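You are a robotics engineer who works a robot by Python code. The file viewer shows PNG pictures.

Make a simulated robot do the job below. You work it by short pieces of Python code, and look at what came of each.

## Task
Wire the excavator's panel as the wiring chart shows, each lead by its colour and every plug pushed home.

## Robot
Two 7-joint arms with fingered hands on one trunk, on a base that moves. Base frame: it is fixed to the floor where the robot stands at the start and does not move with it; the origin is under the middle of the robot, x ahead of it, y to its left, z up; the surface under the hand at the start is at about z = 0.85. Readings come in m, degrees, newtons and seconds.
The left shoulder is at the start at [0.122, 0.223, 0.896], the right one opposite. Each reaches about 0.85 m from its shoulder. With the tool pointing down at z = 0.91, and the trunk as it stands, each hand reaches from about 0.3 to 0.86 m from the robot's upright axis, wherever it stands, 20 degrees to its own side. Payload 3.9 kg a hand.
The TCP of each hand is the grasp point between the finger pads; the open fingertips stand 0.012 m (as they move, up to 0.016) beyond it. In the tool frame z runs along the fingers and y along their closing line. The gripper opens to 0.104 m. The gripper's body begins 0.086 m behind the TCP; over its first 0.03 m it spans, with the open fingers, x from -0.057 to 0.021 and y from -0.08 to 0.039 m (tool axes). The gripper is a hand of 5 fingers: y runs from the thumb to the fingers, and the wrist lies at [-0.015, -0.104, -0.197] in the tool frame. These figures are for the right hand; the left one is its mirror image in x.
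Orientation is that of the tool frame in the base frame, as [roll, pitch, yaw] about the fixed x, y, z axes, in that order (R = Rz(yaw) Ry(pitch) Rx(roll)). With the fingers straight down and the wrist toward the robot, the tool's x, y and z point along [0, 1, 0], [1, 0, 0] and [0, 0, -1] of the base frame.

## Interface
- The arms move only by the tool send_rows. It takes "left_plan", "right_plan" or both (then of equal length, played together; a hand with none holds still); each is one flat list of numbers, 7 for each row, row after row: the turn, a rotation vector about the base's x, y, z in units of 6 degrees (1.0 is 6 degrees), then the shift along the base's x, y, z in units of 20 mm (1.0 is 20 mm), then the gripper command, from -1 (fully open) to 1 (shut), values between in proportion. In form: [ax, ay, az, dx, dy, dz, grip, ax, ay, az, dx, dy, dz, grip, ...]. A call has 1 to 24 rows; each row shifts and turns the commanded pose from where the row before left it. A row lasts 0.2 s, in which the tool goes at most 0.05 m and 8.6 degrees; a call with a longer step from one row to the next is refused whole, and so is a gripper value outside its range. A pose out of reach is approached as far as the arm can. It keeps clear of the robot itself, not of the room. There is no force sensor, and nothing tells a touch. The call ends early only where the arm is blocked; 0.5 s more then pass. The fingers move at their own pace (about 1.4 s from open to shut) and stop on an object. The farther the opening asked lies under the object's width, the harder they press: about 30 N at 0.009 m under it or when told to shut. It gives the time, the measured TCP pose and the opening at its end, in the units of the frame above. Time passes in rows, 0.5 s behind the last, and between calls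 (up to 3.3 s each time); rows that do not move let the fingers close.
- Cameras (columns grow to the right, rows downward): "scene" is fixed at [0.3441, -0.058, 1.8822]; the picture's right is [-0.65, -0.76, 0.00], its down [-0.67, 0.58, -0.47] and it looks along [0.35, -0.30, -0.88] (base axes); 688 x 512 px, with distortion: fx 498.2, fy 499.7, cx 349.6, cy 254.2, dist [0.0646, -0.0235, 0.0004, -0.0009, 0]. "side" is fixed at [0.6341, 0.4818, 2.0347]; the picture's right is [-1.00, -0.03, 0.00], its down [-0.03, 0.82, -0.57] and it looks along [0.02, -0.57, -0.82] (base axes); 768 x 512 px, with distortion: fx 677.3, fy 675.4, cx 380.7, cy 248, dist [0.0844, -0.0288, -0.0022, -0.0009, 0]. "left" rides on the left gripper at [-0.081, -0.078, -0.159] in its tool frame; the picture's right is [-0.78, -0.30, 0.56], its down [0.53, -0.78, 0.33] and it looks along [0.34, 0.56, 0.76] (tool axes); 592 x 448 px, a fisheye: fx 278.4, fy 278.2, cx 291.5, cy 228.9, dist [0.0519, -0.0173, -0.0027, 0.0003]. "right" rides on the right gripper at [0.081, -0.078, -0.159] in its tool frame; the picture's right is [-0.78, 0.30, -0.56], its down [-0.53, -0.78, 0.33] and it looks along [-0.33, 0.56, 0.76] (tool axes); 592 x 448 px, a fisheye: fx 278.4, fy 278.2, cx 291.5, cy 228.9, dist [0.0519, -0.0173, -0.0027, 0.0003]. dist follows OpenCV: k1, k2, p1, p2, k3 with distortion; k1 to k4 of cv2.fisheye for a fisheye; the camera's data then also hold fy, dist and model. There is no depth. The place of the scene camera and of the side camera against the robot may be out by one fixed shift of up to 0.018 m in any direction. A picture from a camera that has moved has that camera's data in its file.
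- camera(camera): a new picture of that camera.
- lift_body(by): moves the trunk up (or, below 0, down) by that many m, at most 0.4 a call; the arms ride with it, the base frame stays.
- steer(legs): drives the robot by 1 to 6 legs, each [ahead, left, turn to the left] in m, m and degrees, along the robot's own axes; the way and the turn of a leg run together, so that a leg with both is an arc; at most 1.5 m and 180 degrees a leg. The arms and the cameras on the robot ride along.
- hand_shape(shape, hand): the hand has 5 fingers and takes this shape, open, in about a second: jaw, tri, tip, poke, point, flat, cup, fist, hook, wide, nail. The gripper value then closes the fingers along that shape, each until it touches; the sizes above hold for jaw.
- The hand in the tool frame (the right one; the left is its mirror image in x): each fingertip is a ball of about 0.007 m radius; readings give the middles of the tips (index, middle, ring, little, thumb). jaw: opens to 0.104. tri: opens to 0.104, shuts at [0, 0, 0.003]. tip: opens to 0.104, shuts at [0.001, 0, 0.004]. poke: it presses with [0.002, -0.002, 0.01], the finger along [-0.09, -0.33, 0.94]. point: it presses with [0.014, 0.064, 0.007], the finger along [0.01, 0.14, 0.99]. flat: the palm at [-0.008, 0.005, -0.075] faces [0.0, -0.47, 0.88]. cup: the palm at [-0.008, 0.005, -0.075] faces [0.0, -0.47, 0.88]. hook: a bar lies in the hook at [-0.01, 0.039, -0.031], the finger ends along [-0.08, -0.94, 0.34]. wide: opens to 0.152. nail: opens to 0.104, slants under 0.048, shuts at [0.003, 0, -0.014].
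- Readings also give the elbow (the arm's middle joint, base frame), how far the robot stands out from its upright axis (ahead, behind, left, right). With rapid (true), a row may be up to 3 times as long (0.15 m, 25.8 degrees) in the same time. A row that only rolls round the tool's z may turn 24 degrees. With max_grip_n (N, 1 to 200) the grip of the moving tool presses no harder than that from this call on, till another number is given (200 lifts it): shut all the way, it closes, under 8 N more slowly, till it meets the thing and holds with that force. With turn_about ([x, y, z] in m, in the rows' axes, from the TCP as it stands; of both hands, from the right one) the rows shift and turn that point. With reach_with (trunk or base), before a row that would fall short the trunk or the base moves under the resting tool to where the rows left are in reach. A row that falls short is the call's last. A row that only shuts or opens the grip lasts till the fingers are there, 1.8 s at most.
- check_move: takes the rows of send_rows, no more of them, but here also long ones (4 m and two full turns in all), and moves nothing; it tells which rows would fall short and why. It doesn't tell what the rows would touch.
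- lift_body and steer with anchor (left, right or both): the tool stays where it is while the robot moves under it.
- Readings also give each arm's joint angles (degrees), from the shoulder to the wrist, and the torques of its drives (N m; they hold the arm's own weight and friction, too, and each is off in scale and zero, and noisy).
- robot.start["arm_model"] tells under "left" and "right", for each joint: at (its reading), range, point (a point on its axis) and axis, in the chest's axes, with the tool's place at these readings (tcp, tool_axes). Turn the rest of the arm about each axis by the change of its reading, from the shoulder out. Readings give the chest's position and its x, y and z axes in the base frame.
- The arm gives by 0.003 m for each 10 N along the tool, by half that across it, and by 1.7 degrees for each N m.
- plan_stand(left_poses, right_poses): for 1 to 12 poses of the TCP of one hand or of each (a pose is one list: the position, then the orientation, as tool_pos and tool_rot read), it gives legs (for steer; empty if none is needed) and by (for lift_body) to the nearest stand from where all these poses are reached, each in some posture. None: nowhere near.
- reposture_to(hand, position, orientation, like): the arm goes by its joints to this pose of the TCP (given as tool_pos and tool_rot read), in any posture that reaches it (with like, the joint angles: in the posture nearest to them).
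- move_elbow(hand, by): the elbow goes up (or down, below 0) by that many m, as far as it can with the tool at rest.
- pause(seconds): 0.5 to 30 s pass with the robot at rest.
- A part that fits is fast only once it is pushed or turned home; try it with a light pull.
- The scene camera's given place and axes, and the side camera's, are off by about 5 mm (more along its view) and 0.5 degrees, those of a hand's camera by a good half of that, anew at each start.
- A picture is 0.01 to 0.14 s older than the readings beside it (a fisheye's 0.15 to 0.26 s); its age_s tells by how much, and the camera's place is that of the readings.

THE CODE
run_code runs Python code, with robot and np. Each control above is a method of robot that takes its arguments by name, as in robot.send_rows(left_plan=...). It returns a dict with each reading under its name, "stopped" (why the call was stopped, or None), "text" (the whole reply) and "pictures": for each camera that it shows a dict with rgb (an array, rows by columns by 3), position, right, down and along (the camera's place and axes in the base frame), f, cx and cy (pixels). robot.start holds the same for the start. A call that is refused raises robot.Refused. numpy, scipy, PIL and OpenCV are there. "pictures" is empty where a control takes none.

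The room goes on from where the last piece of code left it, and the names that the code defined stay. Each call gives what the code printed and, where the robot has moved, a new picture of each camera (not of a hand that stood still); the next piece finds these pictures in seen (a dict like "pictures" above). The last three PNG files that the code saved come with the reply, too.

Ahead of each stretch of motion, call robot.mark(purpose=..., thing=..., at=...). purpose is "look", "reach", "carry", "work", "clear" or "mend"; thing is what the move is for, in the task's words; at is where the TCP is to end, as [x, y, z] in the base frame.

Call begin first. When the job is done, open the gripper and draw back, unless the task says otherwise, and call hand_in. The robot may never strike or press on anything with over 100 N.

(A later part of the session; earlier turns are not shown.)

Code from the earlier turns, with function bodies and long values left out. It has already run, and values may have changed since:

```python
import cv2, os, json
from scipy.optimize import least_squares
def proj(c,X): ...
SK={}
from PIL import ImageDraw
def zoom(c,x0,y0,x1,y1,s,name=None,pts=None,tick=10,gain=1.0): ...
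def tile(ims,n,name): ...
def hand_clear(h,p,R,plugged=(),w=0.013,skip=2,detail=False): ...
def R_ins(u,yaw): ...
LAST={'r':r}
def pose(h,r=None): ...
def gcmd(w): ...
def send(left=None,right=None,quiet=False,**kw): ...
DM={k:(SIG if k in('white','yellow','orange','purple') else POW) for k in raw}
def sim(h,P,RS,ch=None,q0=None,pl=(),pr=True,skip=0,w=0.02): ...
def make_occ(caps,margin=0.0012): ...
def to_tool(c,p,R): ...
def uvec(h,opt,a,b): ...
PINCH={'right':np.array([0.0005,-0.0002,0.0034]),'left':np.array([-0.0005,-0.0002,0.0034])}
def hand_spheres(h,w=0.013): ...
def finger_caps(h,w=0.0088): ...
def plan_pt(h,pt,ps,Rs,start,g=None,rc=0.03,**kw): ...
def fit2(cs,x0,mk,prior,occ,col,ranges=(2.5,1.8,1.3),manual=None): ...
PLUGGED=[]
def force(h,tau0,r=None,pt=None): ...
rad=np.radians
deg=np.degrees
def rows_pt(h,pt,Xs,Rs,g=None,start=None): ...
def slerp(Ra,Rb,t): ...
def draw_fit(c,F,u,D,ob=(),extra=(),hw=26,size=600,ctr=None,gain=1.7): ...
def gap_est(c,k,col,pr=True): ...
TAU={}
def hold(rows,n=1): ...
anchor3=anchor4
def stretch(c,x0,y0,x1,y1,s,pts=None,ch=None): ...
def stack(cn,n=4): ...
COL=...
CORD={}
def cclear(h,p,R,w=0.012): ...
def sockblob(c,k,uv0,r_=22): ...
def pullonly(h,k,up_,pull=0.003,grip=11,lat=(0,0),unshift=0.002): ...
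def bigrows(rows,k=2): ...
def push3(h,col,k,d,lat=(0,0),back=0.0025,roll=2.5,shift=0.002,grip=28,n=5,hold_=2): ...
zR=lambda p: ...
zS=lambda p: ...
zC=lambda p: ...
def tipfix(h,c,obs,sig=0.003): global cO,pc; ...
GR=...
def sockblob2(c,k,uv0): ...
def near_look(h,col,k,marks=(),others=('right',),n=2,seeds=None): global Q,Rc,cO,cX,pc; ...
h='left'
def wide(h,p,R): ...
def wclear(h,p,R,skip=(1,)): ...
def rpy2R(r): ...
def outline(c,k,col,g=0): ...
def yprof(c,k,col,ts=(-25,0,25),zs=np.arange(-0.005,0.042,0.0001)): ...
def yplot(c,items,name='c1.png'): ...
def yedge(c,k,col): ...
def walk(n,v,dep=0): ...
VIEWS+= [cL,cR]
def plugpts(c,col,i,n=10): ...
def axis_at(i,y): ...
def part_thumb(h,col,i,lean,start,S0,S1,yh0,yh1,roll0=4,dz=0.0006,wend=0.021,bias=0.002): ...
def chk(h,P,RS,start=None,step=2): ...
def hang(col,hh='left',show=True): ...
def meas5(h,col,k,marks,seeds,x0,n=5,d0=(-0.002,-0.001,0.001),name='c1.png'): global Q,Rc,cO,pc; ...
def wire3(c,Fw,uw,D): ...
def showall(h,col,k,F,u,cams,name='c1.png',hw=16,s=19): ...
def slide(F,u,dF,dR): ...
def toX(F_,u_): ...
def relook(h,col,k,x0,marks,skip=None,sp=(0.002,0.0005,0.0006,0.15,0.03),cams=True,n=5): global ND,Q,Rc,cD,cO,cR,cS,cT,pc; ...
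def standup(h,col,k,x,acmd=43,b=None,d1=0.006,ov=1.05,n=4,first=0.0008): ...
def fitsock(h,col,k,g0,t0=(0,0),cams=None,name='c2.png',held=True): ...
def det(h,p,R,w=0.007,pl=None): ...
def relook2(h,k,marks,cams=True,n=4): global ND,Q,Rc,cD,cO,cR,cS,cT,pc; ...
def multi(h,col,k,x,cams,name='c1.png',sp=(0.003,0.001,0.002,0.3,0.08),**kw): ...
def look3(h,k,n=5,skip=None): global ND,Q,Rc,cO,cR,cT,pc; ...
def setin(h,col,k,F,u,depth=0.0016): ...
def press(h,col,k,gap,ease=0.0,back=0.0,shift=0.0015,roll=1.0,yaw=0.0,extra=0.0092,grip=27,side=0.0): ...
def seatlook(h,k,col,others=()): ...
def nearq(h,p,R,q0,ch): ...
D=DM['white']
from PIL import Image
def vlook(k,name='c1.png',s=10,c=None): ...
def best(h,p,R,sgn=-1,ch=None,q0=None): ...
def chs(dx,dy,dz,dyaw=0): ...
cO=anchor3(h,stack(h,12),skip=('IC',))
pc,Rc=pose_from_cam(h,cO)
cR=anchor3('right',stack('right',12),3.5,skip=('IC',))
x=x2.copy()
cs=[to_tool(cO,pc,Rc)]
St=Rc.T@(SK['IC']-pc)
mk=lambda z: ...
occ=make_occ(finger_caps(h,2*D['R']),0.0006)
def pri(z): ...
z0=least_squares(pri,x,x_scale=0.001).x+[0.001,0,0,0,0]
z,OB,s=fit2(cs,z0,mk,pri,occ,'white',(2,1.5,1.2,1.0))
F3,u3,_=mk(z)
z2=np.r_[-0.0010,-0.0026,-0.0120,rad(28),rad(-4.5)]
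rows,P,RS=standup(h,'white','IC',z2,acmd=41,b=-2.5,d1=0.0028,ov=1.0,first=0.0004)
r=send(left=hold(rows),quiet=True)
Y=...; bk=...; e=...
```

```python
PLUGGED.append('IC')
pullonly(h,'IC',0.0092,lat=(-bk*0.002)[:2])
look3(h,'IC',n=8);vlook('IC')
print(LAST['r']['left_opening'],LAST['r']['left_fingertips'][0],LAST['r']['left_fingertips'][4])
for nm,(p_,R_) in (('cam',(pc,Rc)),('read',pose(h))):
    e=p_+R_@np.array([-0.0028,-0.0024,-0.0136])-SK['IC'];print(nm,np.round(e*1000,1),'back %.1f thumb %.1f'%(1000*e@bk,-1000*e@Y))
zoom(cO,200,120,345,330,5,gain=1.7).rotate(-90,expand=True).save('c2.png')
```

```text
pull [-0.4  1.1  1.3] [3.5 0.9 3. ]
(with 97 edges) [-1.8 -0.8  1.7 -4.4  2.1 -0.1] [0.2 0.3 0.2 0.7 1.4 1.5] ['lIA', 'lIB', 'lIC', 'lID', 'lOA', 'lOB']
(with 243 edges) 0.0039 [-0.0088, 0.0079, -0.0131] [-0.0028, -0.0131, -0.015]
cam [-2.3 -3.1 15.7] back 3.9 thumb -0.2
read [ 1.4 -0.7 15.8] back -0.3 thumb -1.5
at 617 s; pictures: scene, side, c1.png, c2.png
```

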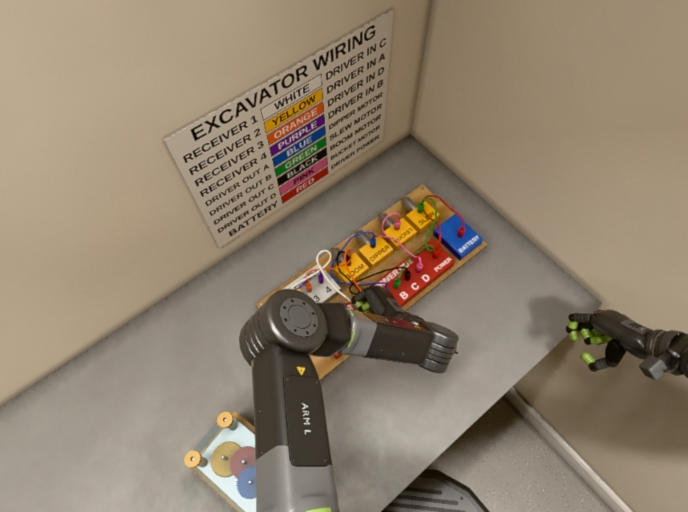

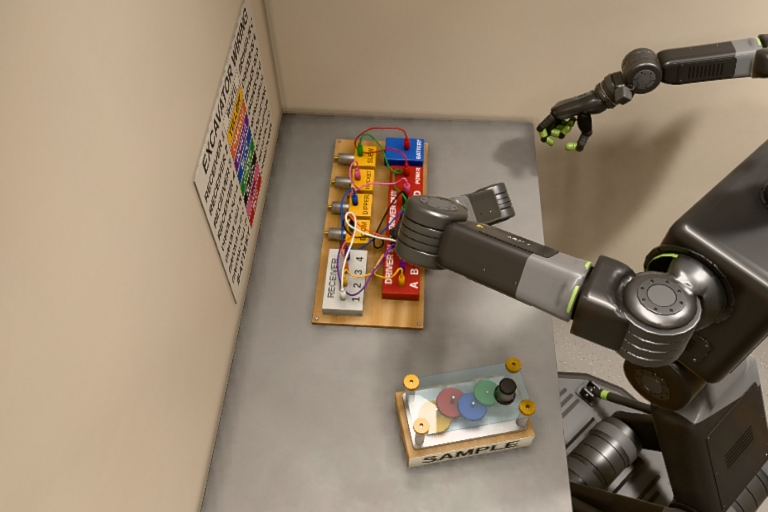

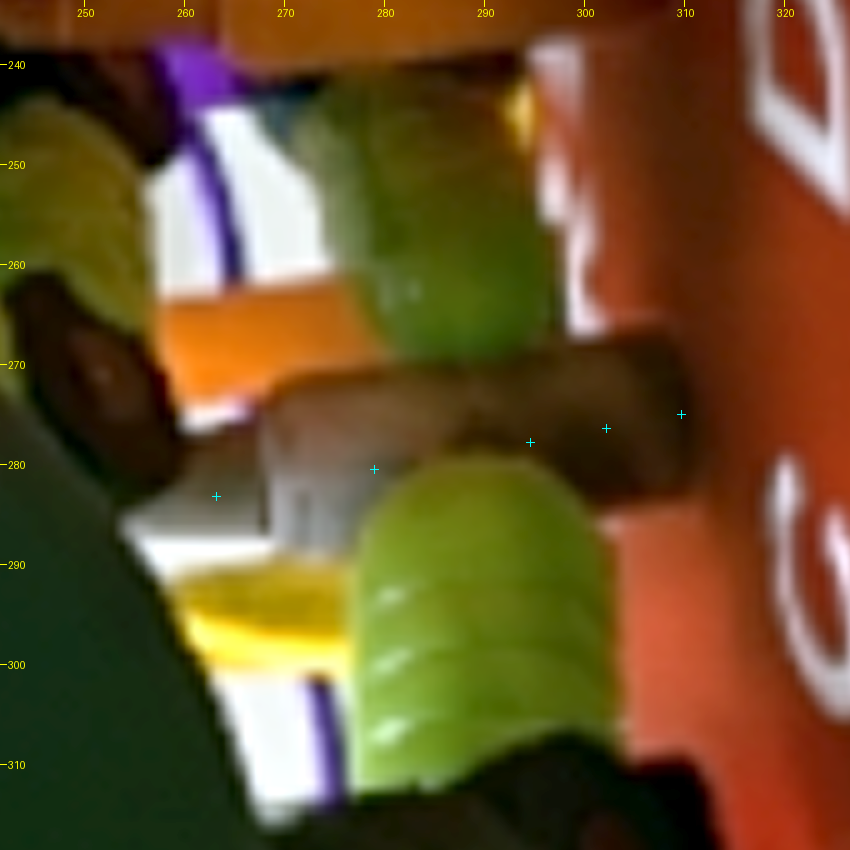

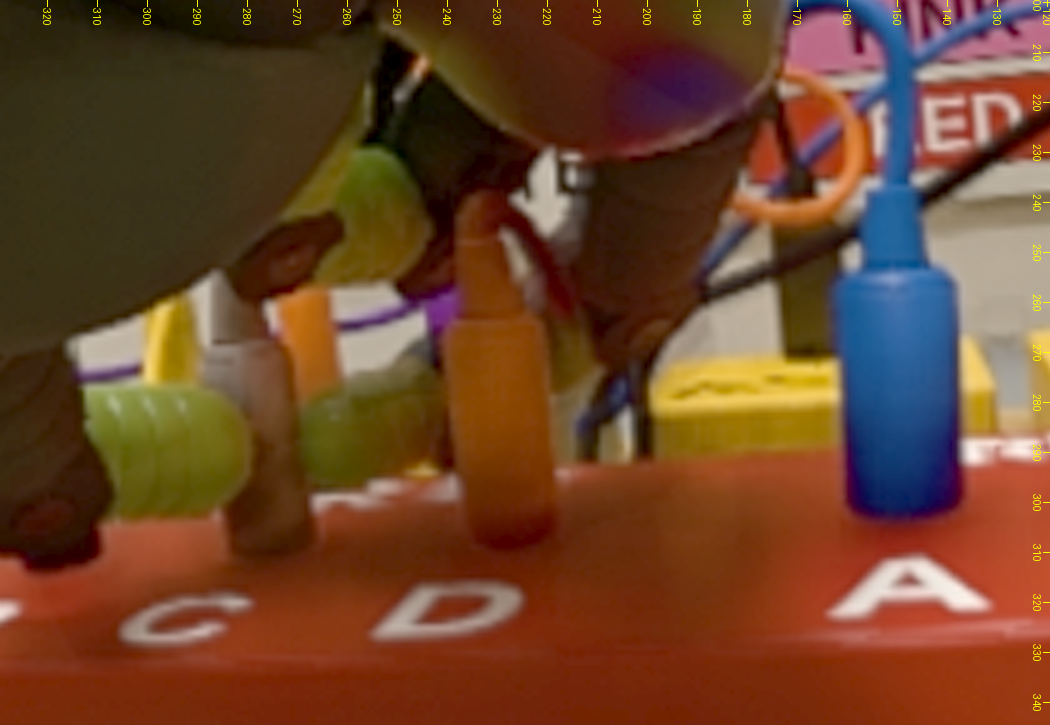

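```python
cB=anchor3(h,stack(h,14),skip=('IC',));VIEWS.append(cB)
print({c:{k:round(v*1000,1) for k,v in d.items()} for c,d in DM.items()})
def unroll(c,k,s=14,z0=-0.004,z1=0.042,w=0.010,gain=1.5,front=0.0):
    v=(c['position']-SK[k])*[1,1,0];v/=np.linalg.norm(v);s_=np.array([v[1],-v[0],0])*-1
    zs=np.arange(z1,z0,-0.001/s);ts=np.arange(-w,w,0.001/s);Pt=SK[k]+v*front+ts[None,:,None]*s_+zs[:,None,None]*np.array([0,0,1.])
    uv=proj(c,Pt.reshape(-1,3)).astype(np.float32).reshape(len(zs),len(ts),2)
    im=cv2.remap(c['rgb'],uv[...,0].copy(),uv[...,1].copy(),cv2.INTER_CUBIC);im=Image.fromarray(np.clip(im.astype(float)*gain,0,255).astype(np.uint8));d=ImageDraw.Draw(im)
    for z in np.arange(0,z1,0.005):
        y=(z1-z)*1000*s;d.line([0,y,14,y],fill=(0,255,255));d.line([im.width-14,y,im.width,y],fill=(0,255,255));d.text((16,y-5),'%d'%round(z*1000),fill=(0,255,255))
    d.text((im.width//2-8,2),k,fill=(255,255,0));return im
tile([unroll(cB,k,s=16,front=0.0) for k in ('IC','ID','OA','OB','OC')],5,'c1.png')
for k in ('ID','OA','OB','OC'): print(k,yedge(cB,k,COL[k]),end=' ');gap_est(cB,k,COL[k])
```

```text
(with 97 edges) {'white': {'R': 5.9, 'L': 25.3, 'rc0': 3.8, 'rc1': 2.8, 'Lc': 9.8, 'rp': 1.8, 'Lp': 14.0}, 'pink': {'R': 6.8, 'L': 25.6, 'rc0': 4.3, 'rc1': 3.0, 'Lc': 9.5, 'rp': 2.8, 'Lp': 10.0}, 'orange': {'R': 5.9, 'L': 25.3, 'rc0': 3.8, 'rc1': 2.8, 'Lc': 9.8, 'rp': 1.8, 'Lp': 14.0}, 'black': {'R': 6.8, 'L': 25.6, 'rc0': 4.3, 'rc1': 3.0, 'Lc': 9.5, 'rp': 2.8, 'Lp': 10.0}, 'yellow': {'R': 5.9, 'L': 25.3, 'rc0': 3.8, 'rc1': 2.8, 'Lc': 9.8, 'rp': 1.8, 'Lp': 14.0}, 'green': {'R': 6.8, 'L': 25.6, 'rc0': 4.3, 'rc1': 3.0, 'Lc': 9.5, 'rp': 2.8, 'Lp': 10.0}, 'red': {'R': 6.8, 'L': 25.6, 'rc0': 4.3, 'rc1': 3.0, 'Lc': 9.5, 'rp': 2.8, 'Lp': 10.0}, 'purple': {'R': 5.9, 'L': 25.3, 'rc0':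 3.8, 'rc1': 2.8, 'Lc': 9.8, 'rp': 1.8, 'Lp': 14.0}, 'blue': {'R': 6.8, 'L': 25.6, 'rc0': 4.3, 'rc1': 3.0, 'Lc': 9.5, 'rp': 2.8, 'Lp': 10.0}}
ID (np.float64(0.1), np.float64(26.5)) edges at [(np.float64(-3.7), 60), (np.float64(-5.4), 36), (np.float64(0.8), 27)]
OA (np.float64(1.0), np.float64(30.5)) edges at [(np.float64(-5.2), 73), (np.float64(1.2), 72), (np.float64(-1.2), 11)]
OB (np.float64(0.2), np.float64(26.8)) edges at [(np.float64(-3.5), 88), (np.float64(-4.8), 82), (np.float64(0.5), 64)]
OC (np.float64(0.3), np.float64(32.9)) edges at [(np.float64(-3.6), 104), (np.float64(0.3), 87), (np.float64(2.4), 13)]
at 617 s; pictures: c1.png
```

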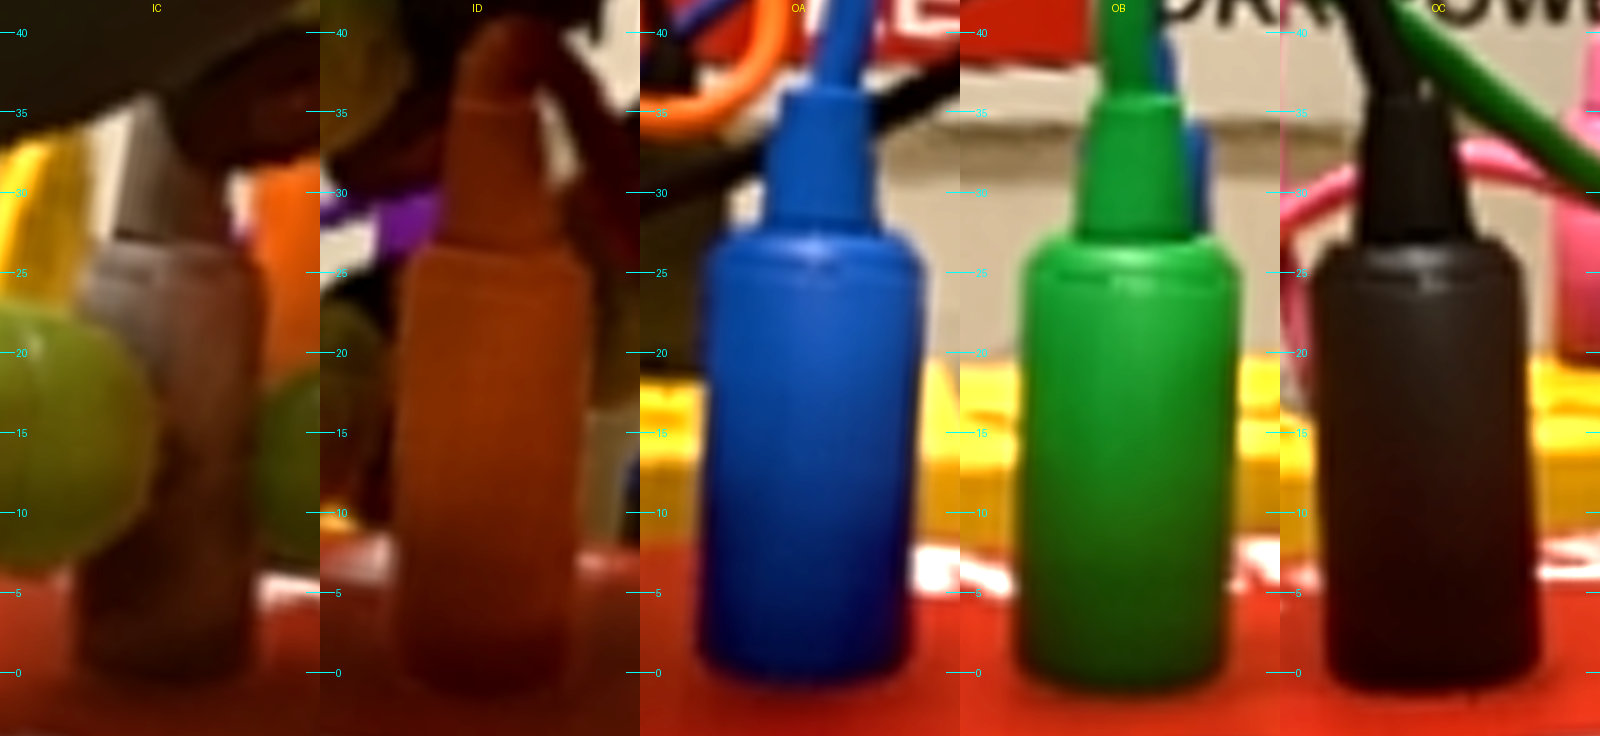

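```python
X=pc+Rc@PINCH[h];st=(pc,Rc)
Xs=[X+d_ for d_ in ([0,0,0.008],[-0.001,0.0,0.022],[-0.012,0.001,0.033],[-0.032,0.0,0.037],[-0.05,-0.006,0.036])]
rows,P,RS=rows_pt(h,PINCH[h],Xs,[Rc]*5,start=st,g=gcmd(0.016))
prev=pc
for p,R in zip(P,RS):
    print([hand_clear(h,prev+(p-prev)*f,R,PLUGGED,0.016,0,True).get('plugs') for f in (.33,.67,1)]);prev=p
others=[k for k in PLUGGED if k!='OA']
for ps in (-32,-39,-46,-53):
  for ht in (0.017,0.020,0.023):
    Rf=R_ins(uvec(h,'A',rad(41),rad(-2.5)),ps);Y_=Rf[:,1]*[1,1,0];Y_/=np.linalg.norm(Y_);b_=np.array([Y_[1],-Y_[0],0])
    pf=SK['OA']+b_*0.003+[0,0,ht]-Rf@np.array([-0.0028,-0.0024,-0.0136])
    print(ps,ht,'closed',hand_clear(h,pf,Rf,others,0.007,0,True).get('plugs'),'open',hand_clear(h,pf,Rf,others,0.02,0,True).get('plugs'),{k:v for k,v in cclear(h,pf,Rf,0.01).items() if v<8},best(h,pf,Rf)[1])
```

```text
[(-0.4, 1), (-0.4, 1), (-0.4, 1)]
[(0.2, 1), (2.7, 1), (3.1, 1)]
[(5.8, 0), (6.8, 0), (9.2, 0)]
[(11.7, 0), (13.7, 2), (16.4, 2)]
[(18.6, 2), (22.0, 2), (26.2, 2)]
-32 0.017 closed (2.4, 28) open (2.4, 28) {'green': -6, 'blue': -4, 'black': -6} 19
-32 0.02 closed (4.2, 28) open (4.2, 28) {'green': -8, 'blue': -2, 'black': -6} 19
-32 0.023 closed (6.2, 28) open (6.2, 28) {'green': -9, 'blue': -1, 'black': -8} 19
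-39 0.017 closed (3.0, 4) open (3.0, 4) {'green': -5, 'blue': -4, 'black': -3} 21
-39 0.02 closed (3.7, 2) open (5.5, 4) {'green': -7, 'blue': -2, 'black': -6} 21
-39 0.023 closed (4.0, 2) open (7.9, 2) {'green': -8, 'blue': -1, 'black': -8} 21
-46 0.017 closed (0.1, 2) open (2.9, 4) {'green': 0, 'blue': -4, 'black': -2} 23
-46 0.02 closed (0.1, 2) open (3.8, 2) {'green': -2, 'blue': -2, 'black': -3} 22
-46 0.023 closed (0.5, 2) open (4.1, 2) {'green': -3, 'blue': -1, 'black': -2} 22
-53 0.017 closed (-3.6, 2) open (-0.9, 3) {'green': 1, 'blue': -4, 'black': 1} 24
-53 0.02 closed (-3.6, 2) open (-0.2, 2) {'green': -1, 'blue': -2, 'black': 0} 24
-53 0.023 closed (-2.9, 2) open (0.4, 2) {'green': -4, 'blue': -1, 'black': 0} 24
at 617 s; pictures: none, as the robot has not moved
```

```python
robot.mark(purpose='clear',thing='white plug in DRIVER IN C',at=list(map(float,P[-1])))
r=send(left=np.r_[[[0,0,0,0,0,0,gcmd(0.0165)]],rows],max_grip_n=20)
look3(h,'IC',n=10);VIEWS.append(cO)
tile([unroll(cO,k,s=12) for k in ('IA','IB','IC','ID','OA','OB','OC')],7,'c1.png')
zoom(cO,150,0,380,380,4,gain=1.4).rotate(-90,expand=True).save('c2.png')
```

```text
t 619.5 stopped: None chest [0.1114, -0.0819, 1.2546] base [0.1312, -0.1004, -45.7]
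left [0.5782, -0.292, 0.9335] [174.9, -49.1, 54.7] open 0.0167 
   q [87.1, 15.4, -121.6, 101.3, 43.2, -108.9, 84.7] elbow [0.5734, -0.1342, 1.227] 
   tips [-0.0032, 0.016, -0.0143] [-0.0029, -0.0164, -0.0148] tau [15.95, 0.96, 4.95, 0.7, -0.48, -0.79, 0.13]
[-2.3 -0.7  0.7  0.4 -0.1 -2.7] [0.3 0.5 0.5 0.9 2.8 1.9] ['lIA', 'lIB', 'lIC', 'lID', 'lOA', 'lOB', 'lOC', 'lOD']
(with 245 edges)
at 619 s; pictures: scene, left, side, c1.png, c2.png
```

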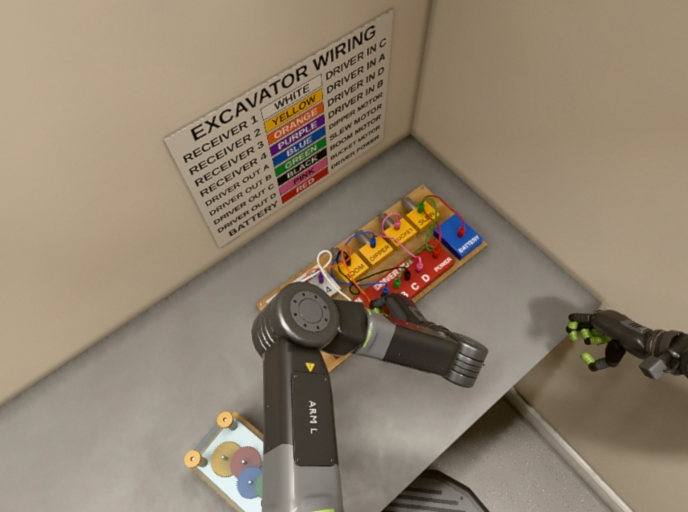

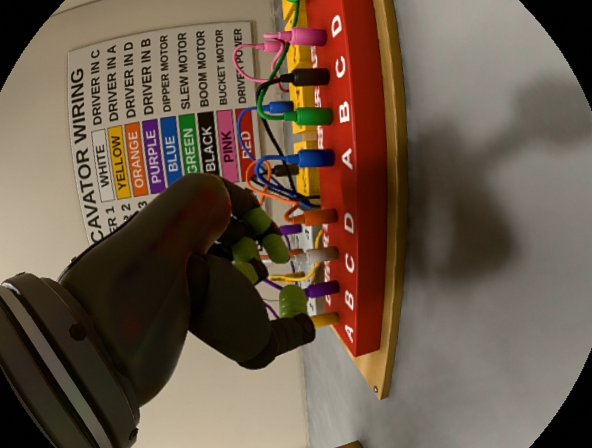

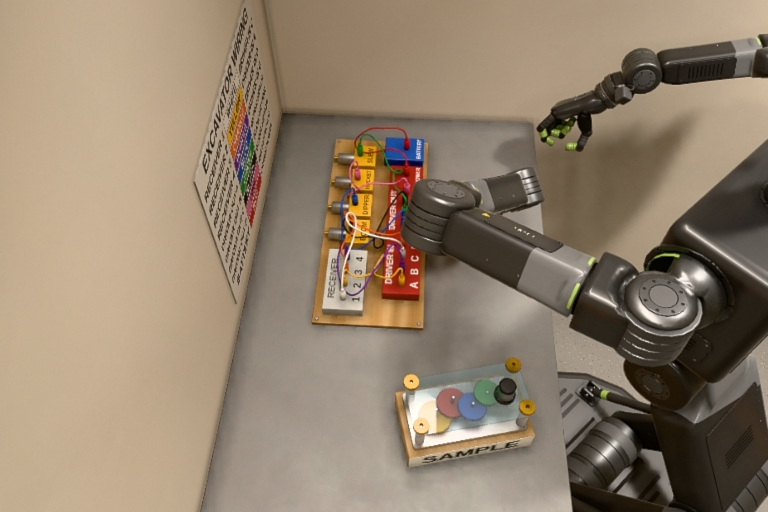

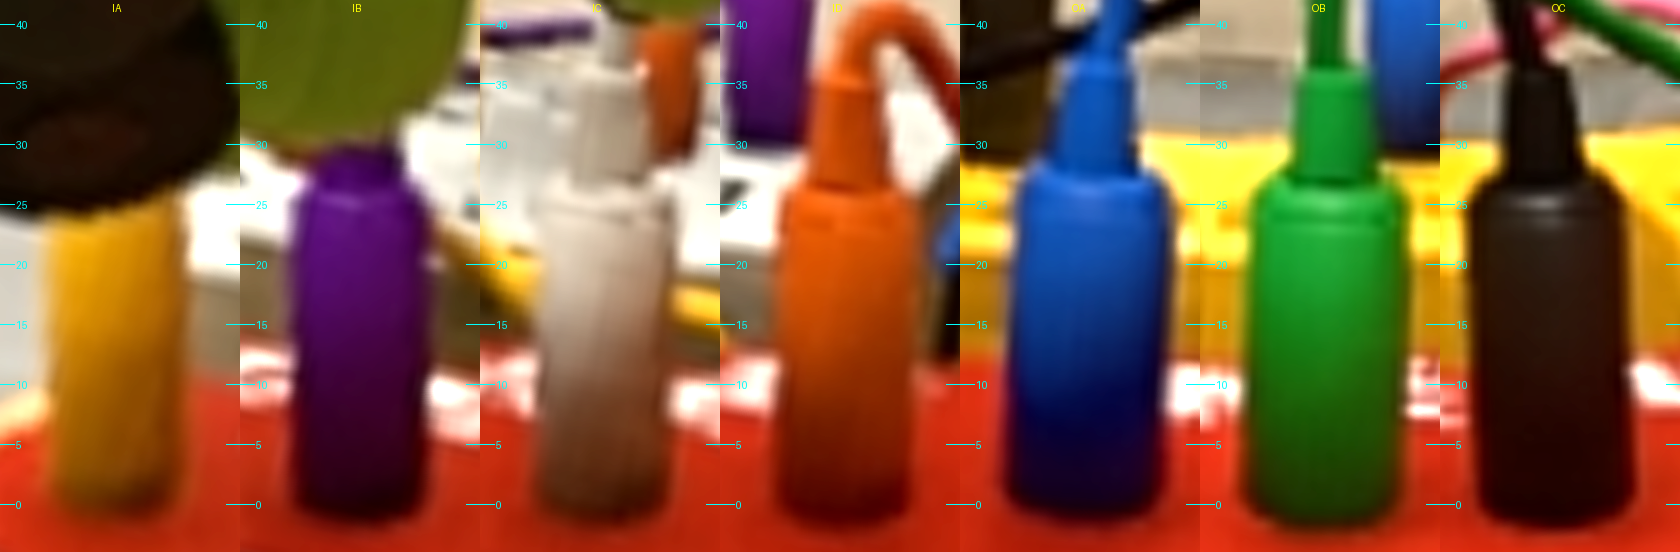

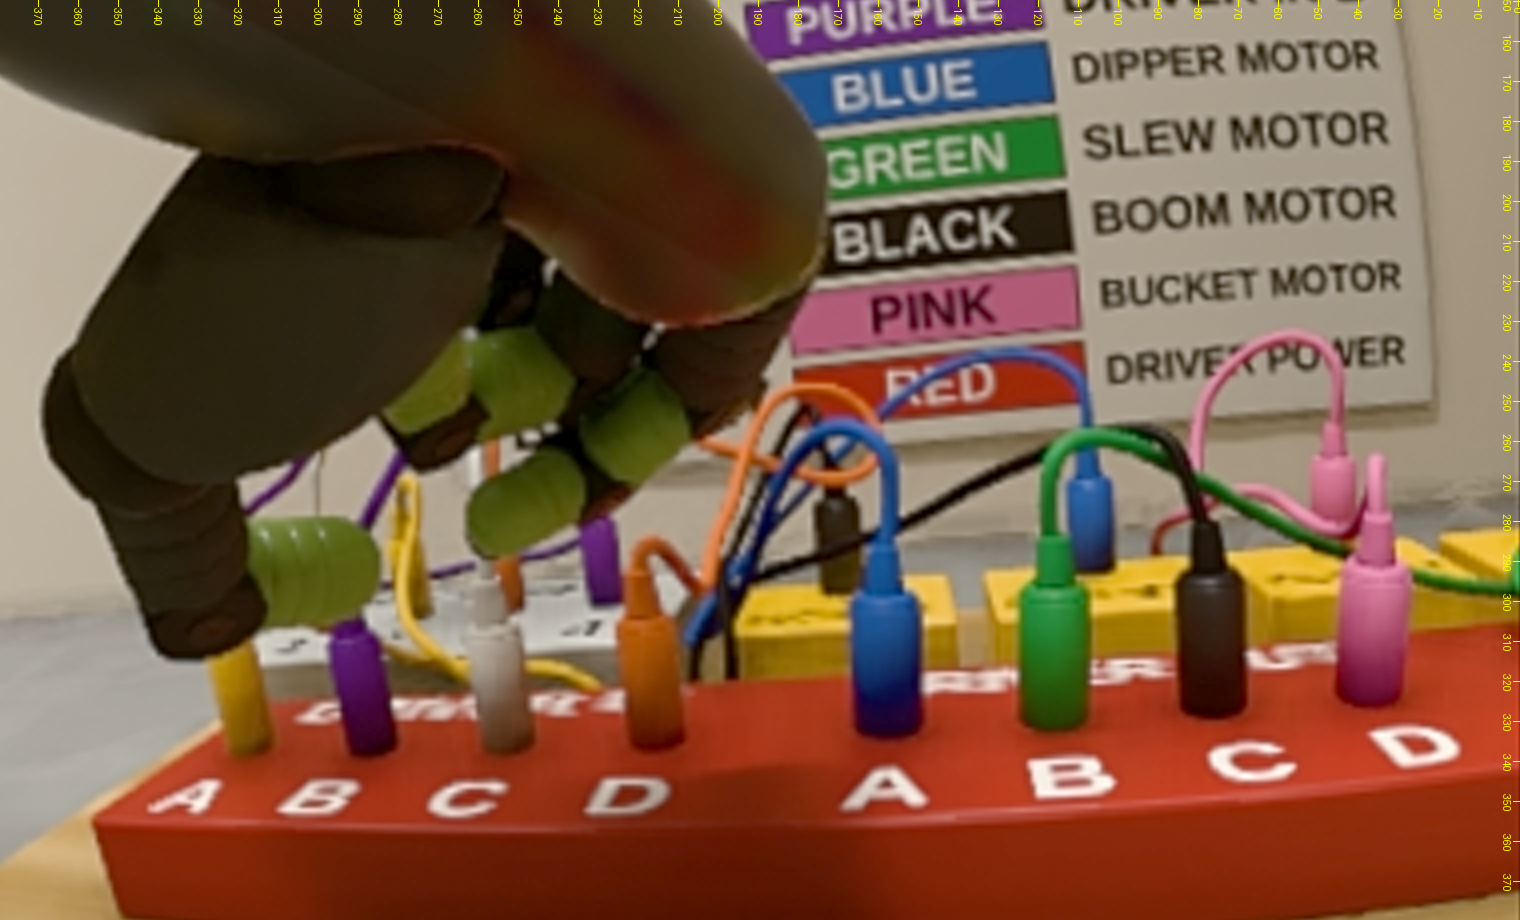

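```python
cD=anchor3('side',stack('side',5));cS=anchor3('scene',stack('scene',5))
def overlay(c,box,s,cols,gain=1.2):
    im=zoom(c,*box,s,gain=gain);d=ImageDraw.Draw(im)
    for col in cols:
        for p in proj(c,CORD[col]):
            X_=(p[0]-box[0]+.5)*s;Y_=(p[1]-box[1]+.5)*s;d.ellipse([X_-1.5,Y_-1.5,X_+1.5,Y_+1.5],fill=(0,255,255))
    return im
overlay(cO,(215,10,345,240),6,('green','black','blue')).rotate(-90,expand=True).save('c1.png')
tile([overlay(cD,(325,160,425,270),8,('green','black','blue')),overlay(cS,(310,220,430,330),8,('green','black','blue'))],2,'c2.png')
for ps in (-46,-100,-110,-122,-135,-150):
  for ht in (0.019,0.023):
    Rf=R_ins(uvec(h,'A',rad(41),rad(-2.5)),ps);Y_=Rf[:,1]*[1,1,0];Y_/=np.linalg.norm(Y_);b_=np.array([Y_[1],-Y_[0],0])
    pf=SK['OA']+b_*0.003+[0,0,ht]-Rf@np.array([-0.0028,-0.0024,-0.0136])
    print(ps,ht,'closed',hand_clear(h,pf,Rf,others,0.007,0,True).get('plugs'),'open',hand_clear(h,pf,Rf,others,0.02,0,True).get('plugs'),{k:v for k,v in cclear(h,pf,Rf,0.01).items() if v<8},best(h,pf,Rf)[1])
```

```text
-46 0.019 closed (0.1, 2) open (3.8, 2) {'green': -1, 'blue': -3, 'black': -3} 22
-46 0.023 closed (0.5, 2) open (4.1, 2) {'green': -3, 'blue': -1, 'black': -2} 22
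-100 0.019 closed (0.2, 2) open (-6.2, 6) {'green': 6, 'blue': -2, 'orange': 7} 40
-100 0.023 closed (0.3, 6) open (-6.2, 6) {'green': 5, 'blue': -1, 'orange': 5} 39
-110 0.019 closed (-1.4, 7) open (-5.2, 6) {'blue': -2, 'orange': 0} 40
-110 0.023 closed (0.2, 6) open (-5.2, 6) {'blue': -1, 'orange': 0} 39
-122 0.019 closed (-7.0, 7) open (-7.0, 7) {'blue': -2, 'orange': -9} 42
-122 0.023 closed (-3.0, 7) open (-3.0, 7) {'blue': 0, 'orange': -9} 41
-135 0.019 closed (-6.1, 7) open (-6.1, 7) {'blue': -2, 'orange': -7} 47
-135 0.023 closed (-2.5, 7) open (-2.5, 7) {'blue': 0, 'orange': -7} 47
-150 0.019 closed (3.7, 8) open (3.7, 8) {'blue': -3, 'purple': -5, 'orange': -7} 37
-150 0.023 closed (5.6, 7) open (5.6, 7) {'blue': 0, 'purple': -2, 'orange': -8} 38
at 619 s; pictures: c1.png, c2.png
```

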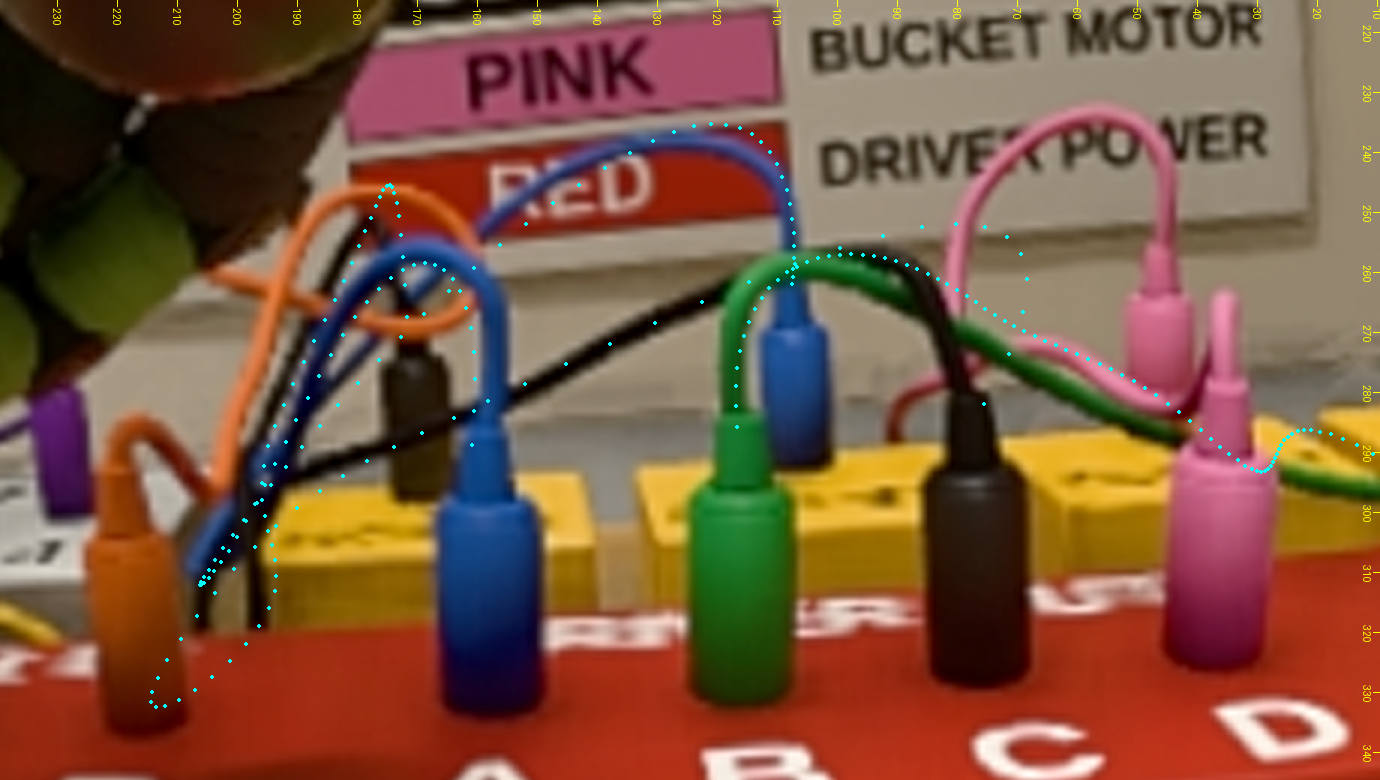

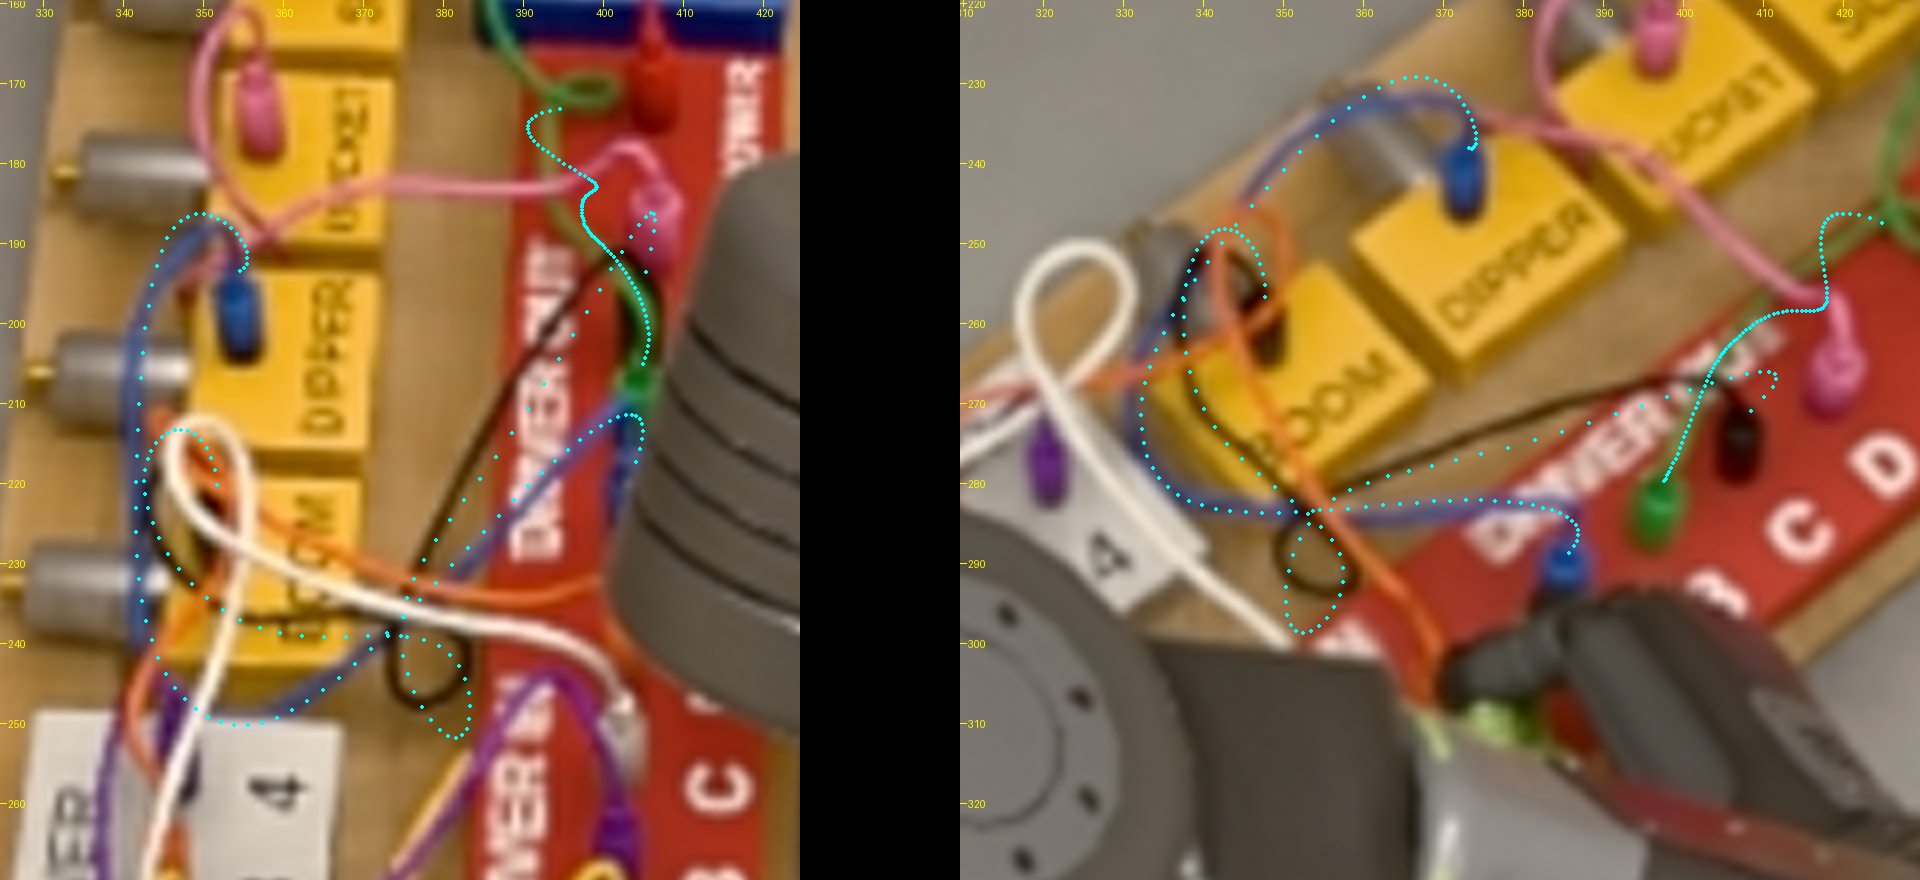

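```python
print(np.round(hand_spheres(h,0.009)[:12]*1000,1))
MID=np.array([-0.0028,-0.0024,-0.0136])
def cpose(k,ps,ac,ht,back=0.003,b=-2.5):
    Rf=R_ins(uvec(h,'A',rad(ac),rad(b)),ps);Y_=Rf[:,1]*[1,1,0];Y_/=np.linalg.norm(Y_);b_=np.array([Y_[1],-Y_[0],0])
    return SK[k]+b_*back+[0,0,ht]-Rf@MID,Rf
for ac in (30,41,52):
  for ps in (-85,-92,-98,-104,-110):
    o=[]
    for ht,w in((0.034,0.010),(0.030,0.004)):
        pf,Rf=cpose('OA',ps,ac,ht);o.append(hand_clear(h,pf,Rf,others,w,0,True).get('plugs'))
    print(ac,ps,o,{k:v for k,v in cclear(h,pf,Rf,0.006).items() if v<8 and k!='orange'},best(h,pf,Rf)[1])
```

```text
[[ -3.   11.5 -14.3   7. ]
 [ -2.  -11.5 -14.6   7. ]
 [ -3.   27.5 -22.    8. ]
 [ -4.   46.  -46.    9. ]
 [ -5.   34.  -60.   10. ]
 [ -6.   22.  -75.   14. ]
 [ -1.  -32.5 -21.    9.5]
 [ -0.  -40.  -48.   12. ]
 [ -0.  -38.  -65.   15. ]
 [ -0.  -35.  -85.   18. ]
 [ 11.   27.  -37.    8. ]
 [ 10.    3.  -33.    8. ]]
30 -85 [(-4.1, 2), (-3.6, 2)] {'green': -2, 'blue': 1} 35
30 -92 [(-0.6, 2), (-0.1, 2)] {'green': 1, 'blue': 1} 40
30 -98 [(1.9, 6), (2.9, 2)] {'green': 4, 'blue': 1} 39
30 -104 [(0.8, 6), (3.4, 6)] {'green': 7, 'blue': 1} 38
30 -110 [(0.9, 6), (3.2, 6)] {'blue': 1} 38
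41 -85 [(-3.7, 2), (-4.3, 2)] {'green': -3, 'blue': 0} 41
41 -92 [(-0.9, 2), (-0.9, 2)] {'green': 0, 'blue': 0} 39
41 -98 [(1.7, 6), (2.1, 2)] {'green': 3, 'blue': 0} 38
41 -104 [(1.1, 6), (3.9, 6)] {'green': 7, 'blue': 0} 38
41 -110 [(1.5, 6), (4.0, 6)] {'blue': 0} 39
52 -85 [(-3.0, 2), (-5.1, 2)] {'green': -4, 'blue': -4} 41
52 -92 [(-1.0, 2), (-1.8, 2)] {'green': -1, 'blue': -4} 40
52 -98 [(1.6, 2), (1.1, 2)] {'green': 2, 'blue': -4} 40
52 -104 [(1.5, 6), (4.0, 2)] {'green': 5, 'blue': -4} 40
52 -110 [(2.3, 6), (4.5, 6)] {'blue': -4} 41
at 619 s; pictures: none, as the robot has not moved
```

```python
pf,Rf=cpose('OA',-103,41,0.0345);Y=Rf[:,1]*[1,1,0];Y/=np.linalg.norm(Y);bk=np.array([Y[1],-Y[0],0])
XF=pf+Rf@PINCH[h];X=pc+Rc@PINCH[h];print(X,XF)
rows,P,RS=plan_pt(h,PINCH[h],[np.array([0.562,-0.34,0.935]),XF+bk*0.024],[slerp(Rc,Rf,0.65),Rf],(pc,Rc),rc=0.03,e0=0.8,v=0.04,g=gcmd(0.0105))
print(np.round([p+R@PINCH[h] for p,R in zip(P,RS)],3).tolist());sim(h,P,RS,pl=PLUGGED,w=0.016)
print([min((v,k) for k,v in cclear(h,p,R,0.012).items() if k not in('white','orange')) for p,R in zip(P,RS)]);chk(h,P,RS,(pc,Rc),1)
```

```text
[ 0.5663 -0.3031  0.9408] [ 0.6121 -0.3704  0.9212]
[[0.566, -0.307, 0.94], [0.565, -0.312, 0.939], [0.565, -0.318, 0.938], [0.565, -0.324, 0.937], [0.566, -0.329, 0.936], [0.567, -0.335, 0.934], [0.57, -0.342, 0.932], [0.576, -0.351, 0.928], [0.583, -0.359, 0.924], [0.587, -0.364, 0.922], [0.589, -0.365, 0.921]]
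left 11 rows; joint margin [ 9 13 16 18 16 15 13 14 12 14 13] 
 arm [181 186 186 187 182 174 168 160 156 151 151] 
 hand [29 34 36 37 38 39 36 30 20 13 11] 
 q end [  92.   33. -134.  110.   -3.  -56.   60.]
[(32, 'blue'), (35, 'blue'), (37, 'blue'), (36, 'blue'), (37, 'blue'), (38, 'blue'), (37, 'blue'), (31, 'blue'), (26, 'blue'), (23, 'blue'), (21, 'blue')]
every row is in reach
left fingertips at the last pose, as now bent (base frame): [[0.587, -0.379, 0.919], [0.575, -0.354, 0.949], [0.579, -0.351, 0.967], [0.582, -0.35, 0.979], [0.593, -0.347, 0.919]]
at 619 s; pictures: scene, side
```

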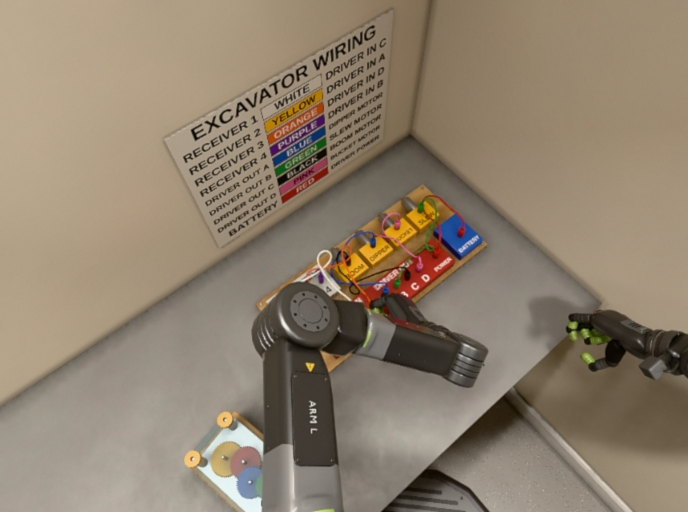

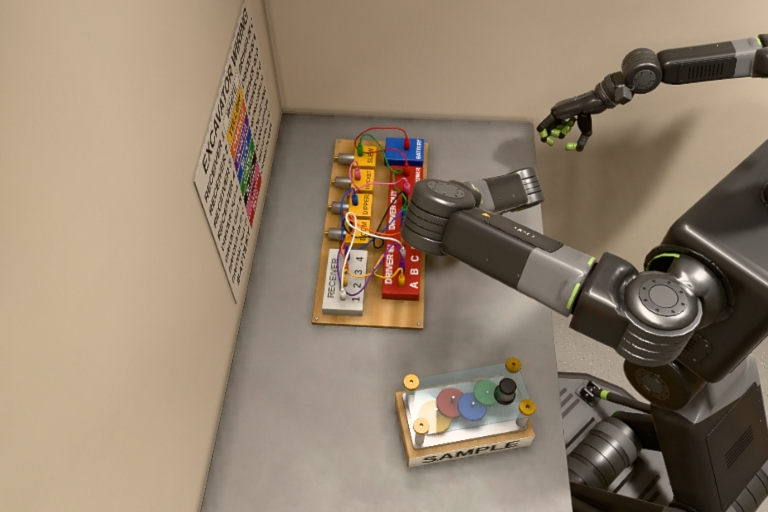

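```python
robot.mark(purpose='reach',thing='blue plug in DRIVER OUT A (stands slightly proud)',at=list(map(float,P[-1])))
r=send(left=rows,max_grip_n=20)
look3(h,'OA',n=10);VIEWS.append(cO);cPRE=cO
e=pc+Rc@MID-SK['OA'];print('tips mid',np.round(e*1000,1),'back %.1f thumb %.1f'%(1000*e@bk,-1000*e@Y))
tile([unroll(cO,k,s=12) for k in ('OA','OB','OC','OD','PW','BAT')],6,'c1.png')
tile([unroll(cO,k,s=12) for k in ('BOOM','DIP','BUC','SLEW')],6,'c2.png')
zoom(cR,100,20,230,110,9,gain=1.2).save('c3.png')
```

```text
t 622.1 stopped: None chest [0.113, -0.0811, 1.2519] base [0.1312, -0.1003, -45.7]
left [0.6036, -0.3673, 0.9113] [176.2, -48.9, -9.8] open 0.0089 
   q [85.0, 38.6, -123.7, 110.9, -3.0, -56.0, 50.7] elbow [0.6209, -0.01, 1.2152] 
   tips [-0.0035, 0.0121, -0.0125] [-0.003, -0.0134, -0.0149] tau [14.43, 1.43, 5.63, 1.68, -0.73, -0.29, 0.2]
[-1.9 -0.8 -0.1 -1.1 -1.9  0.7] [0.2 0.2 0.2 0.6 1.  1.1] ['lR4', 'lIC', 'lID', 'tID', 'lOA', 'lOB', 'lOC', 'lOD', 'l0PW', 'l1PW', 'l0BAT', 'l1BAT']
(with 249 edges) tips mid [-26.4   8.9  33.2] back 27.7 thumb 2.7
at 622 s; pictures: scene, left, side, c1.png, c2.png, c3.png
```

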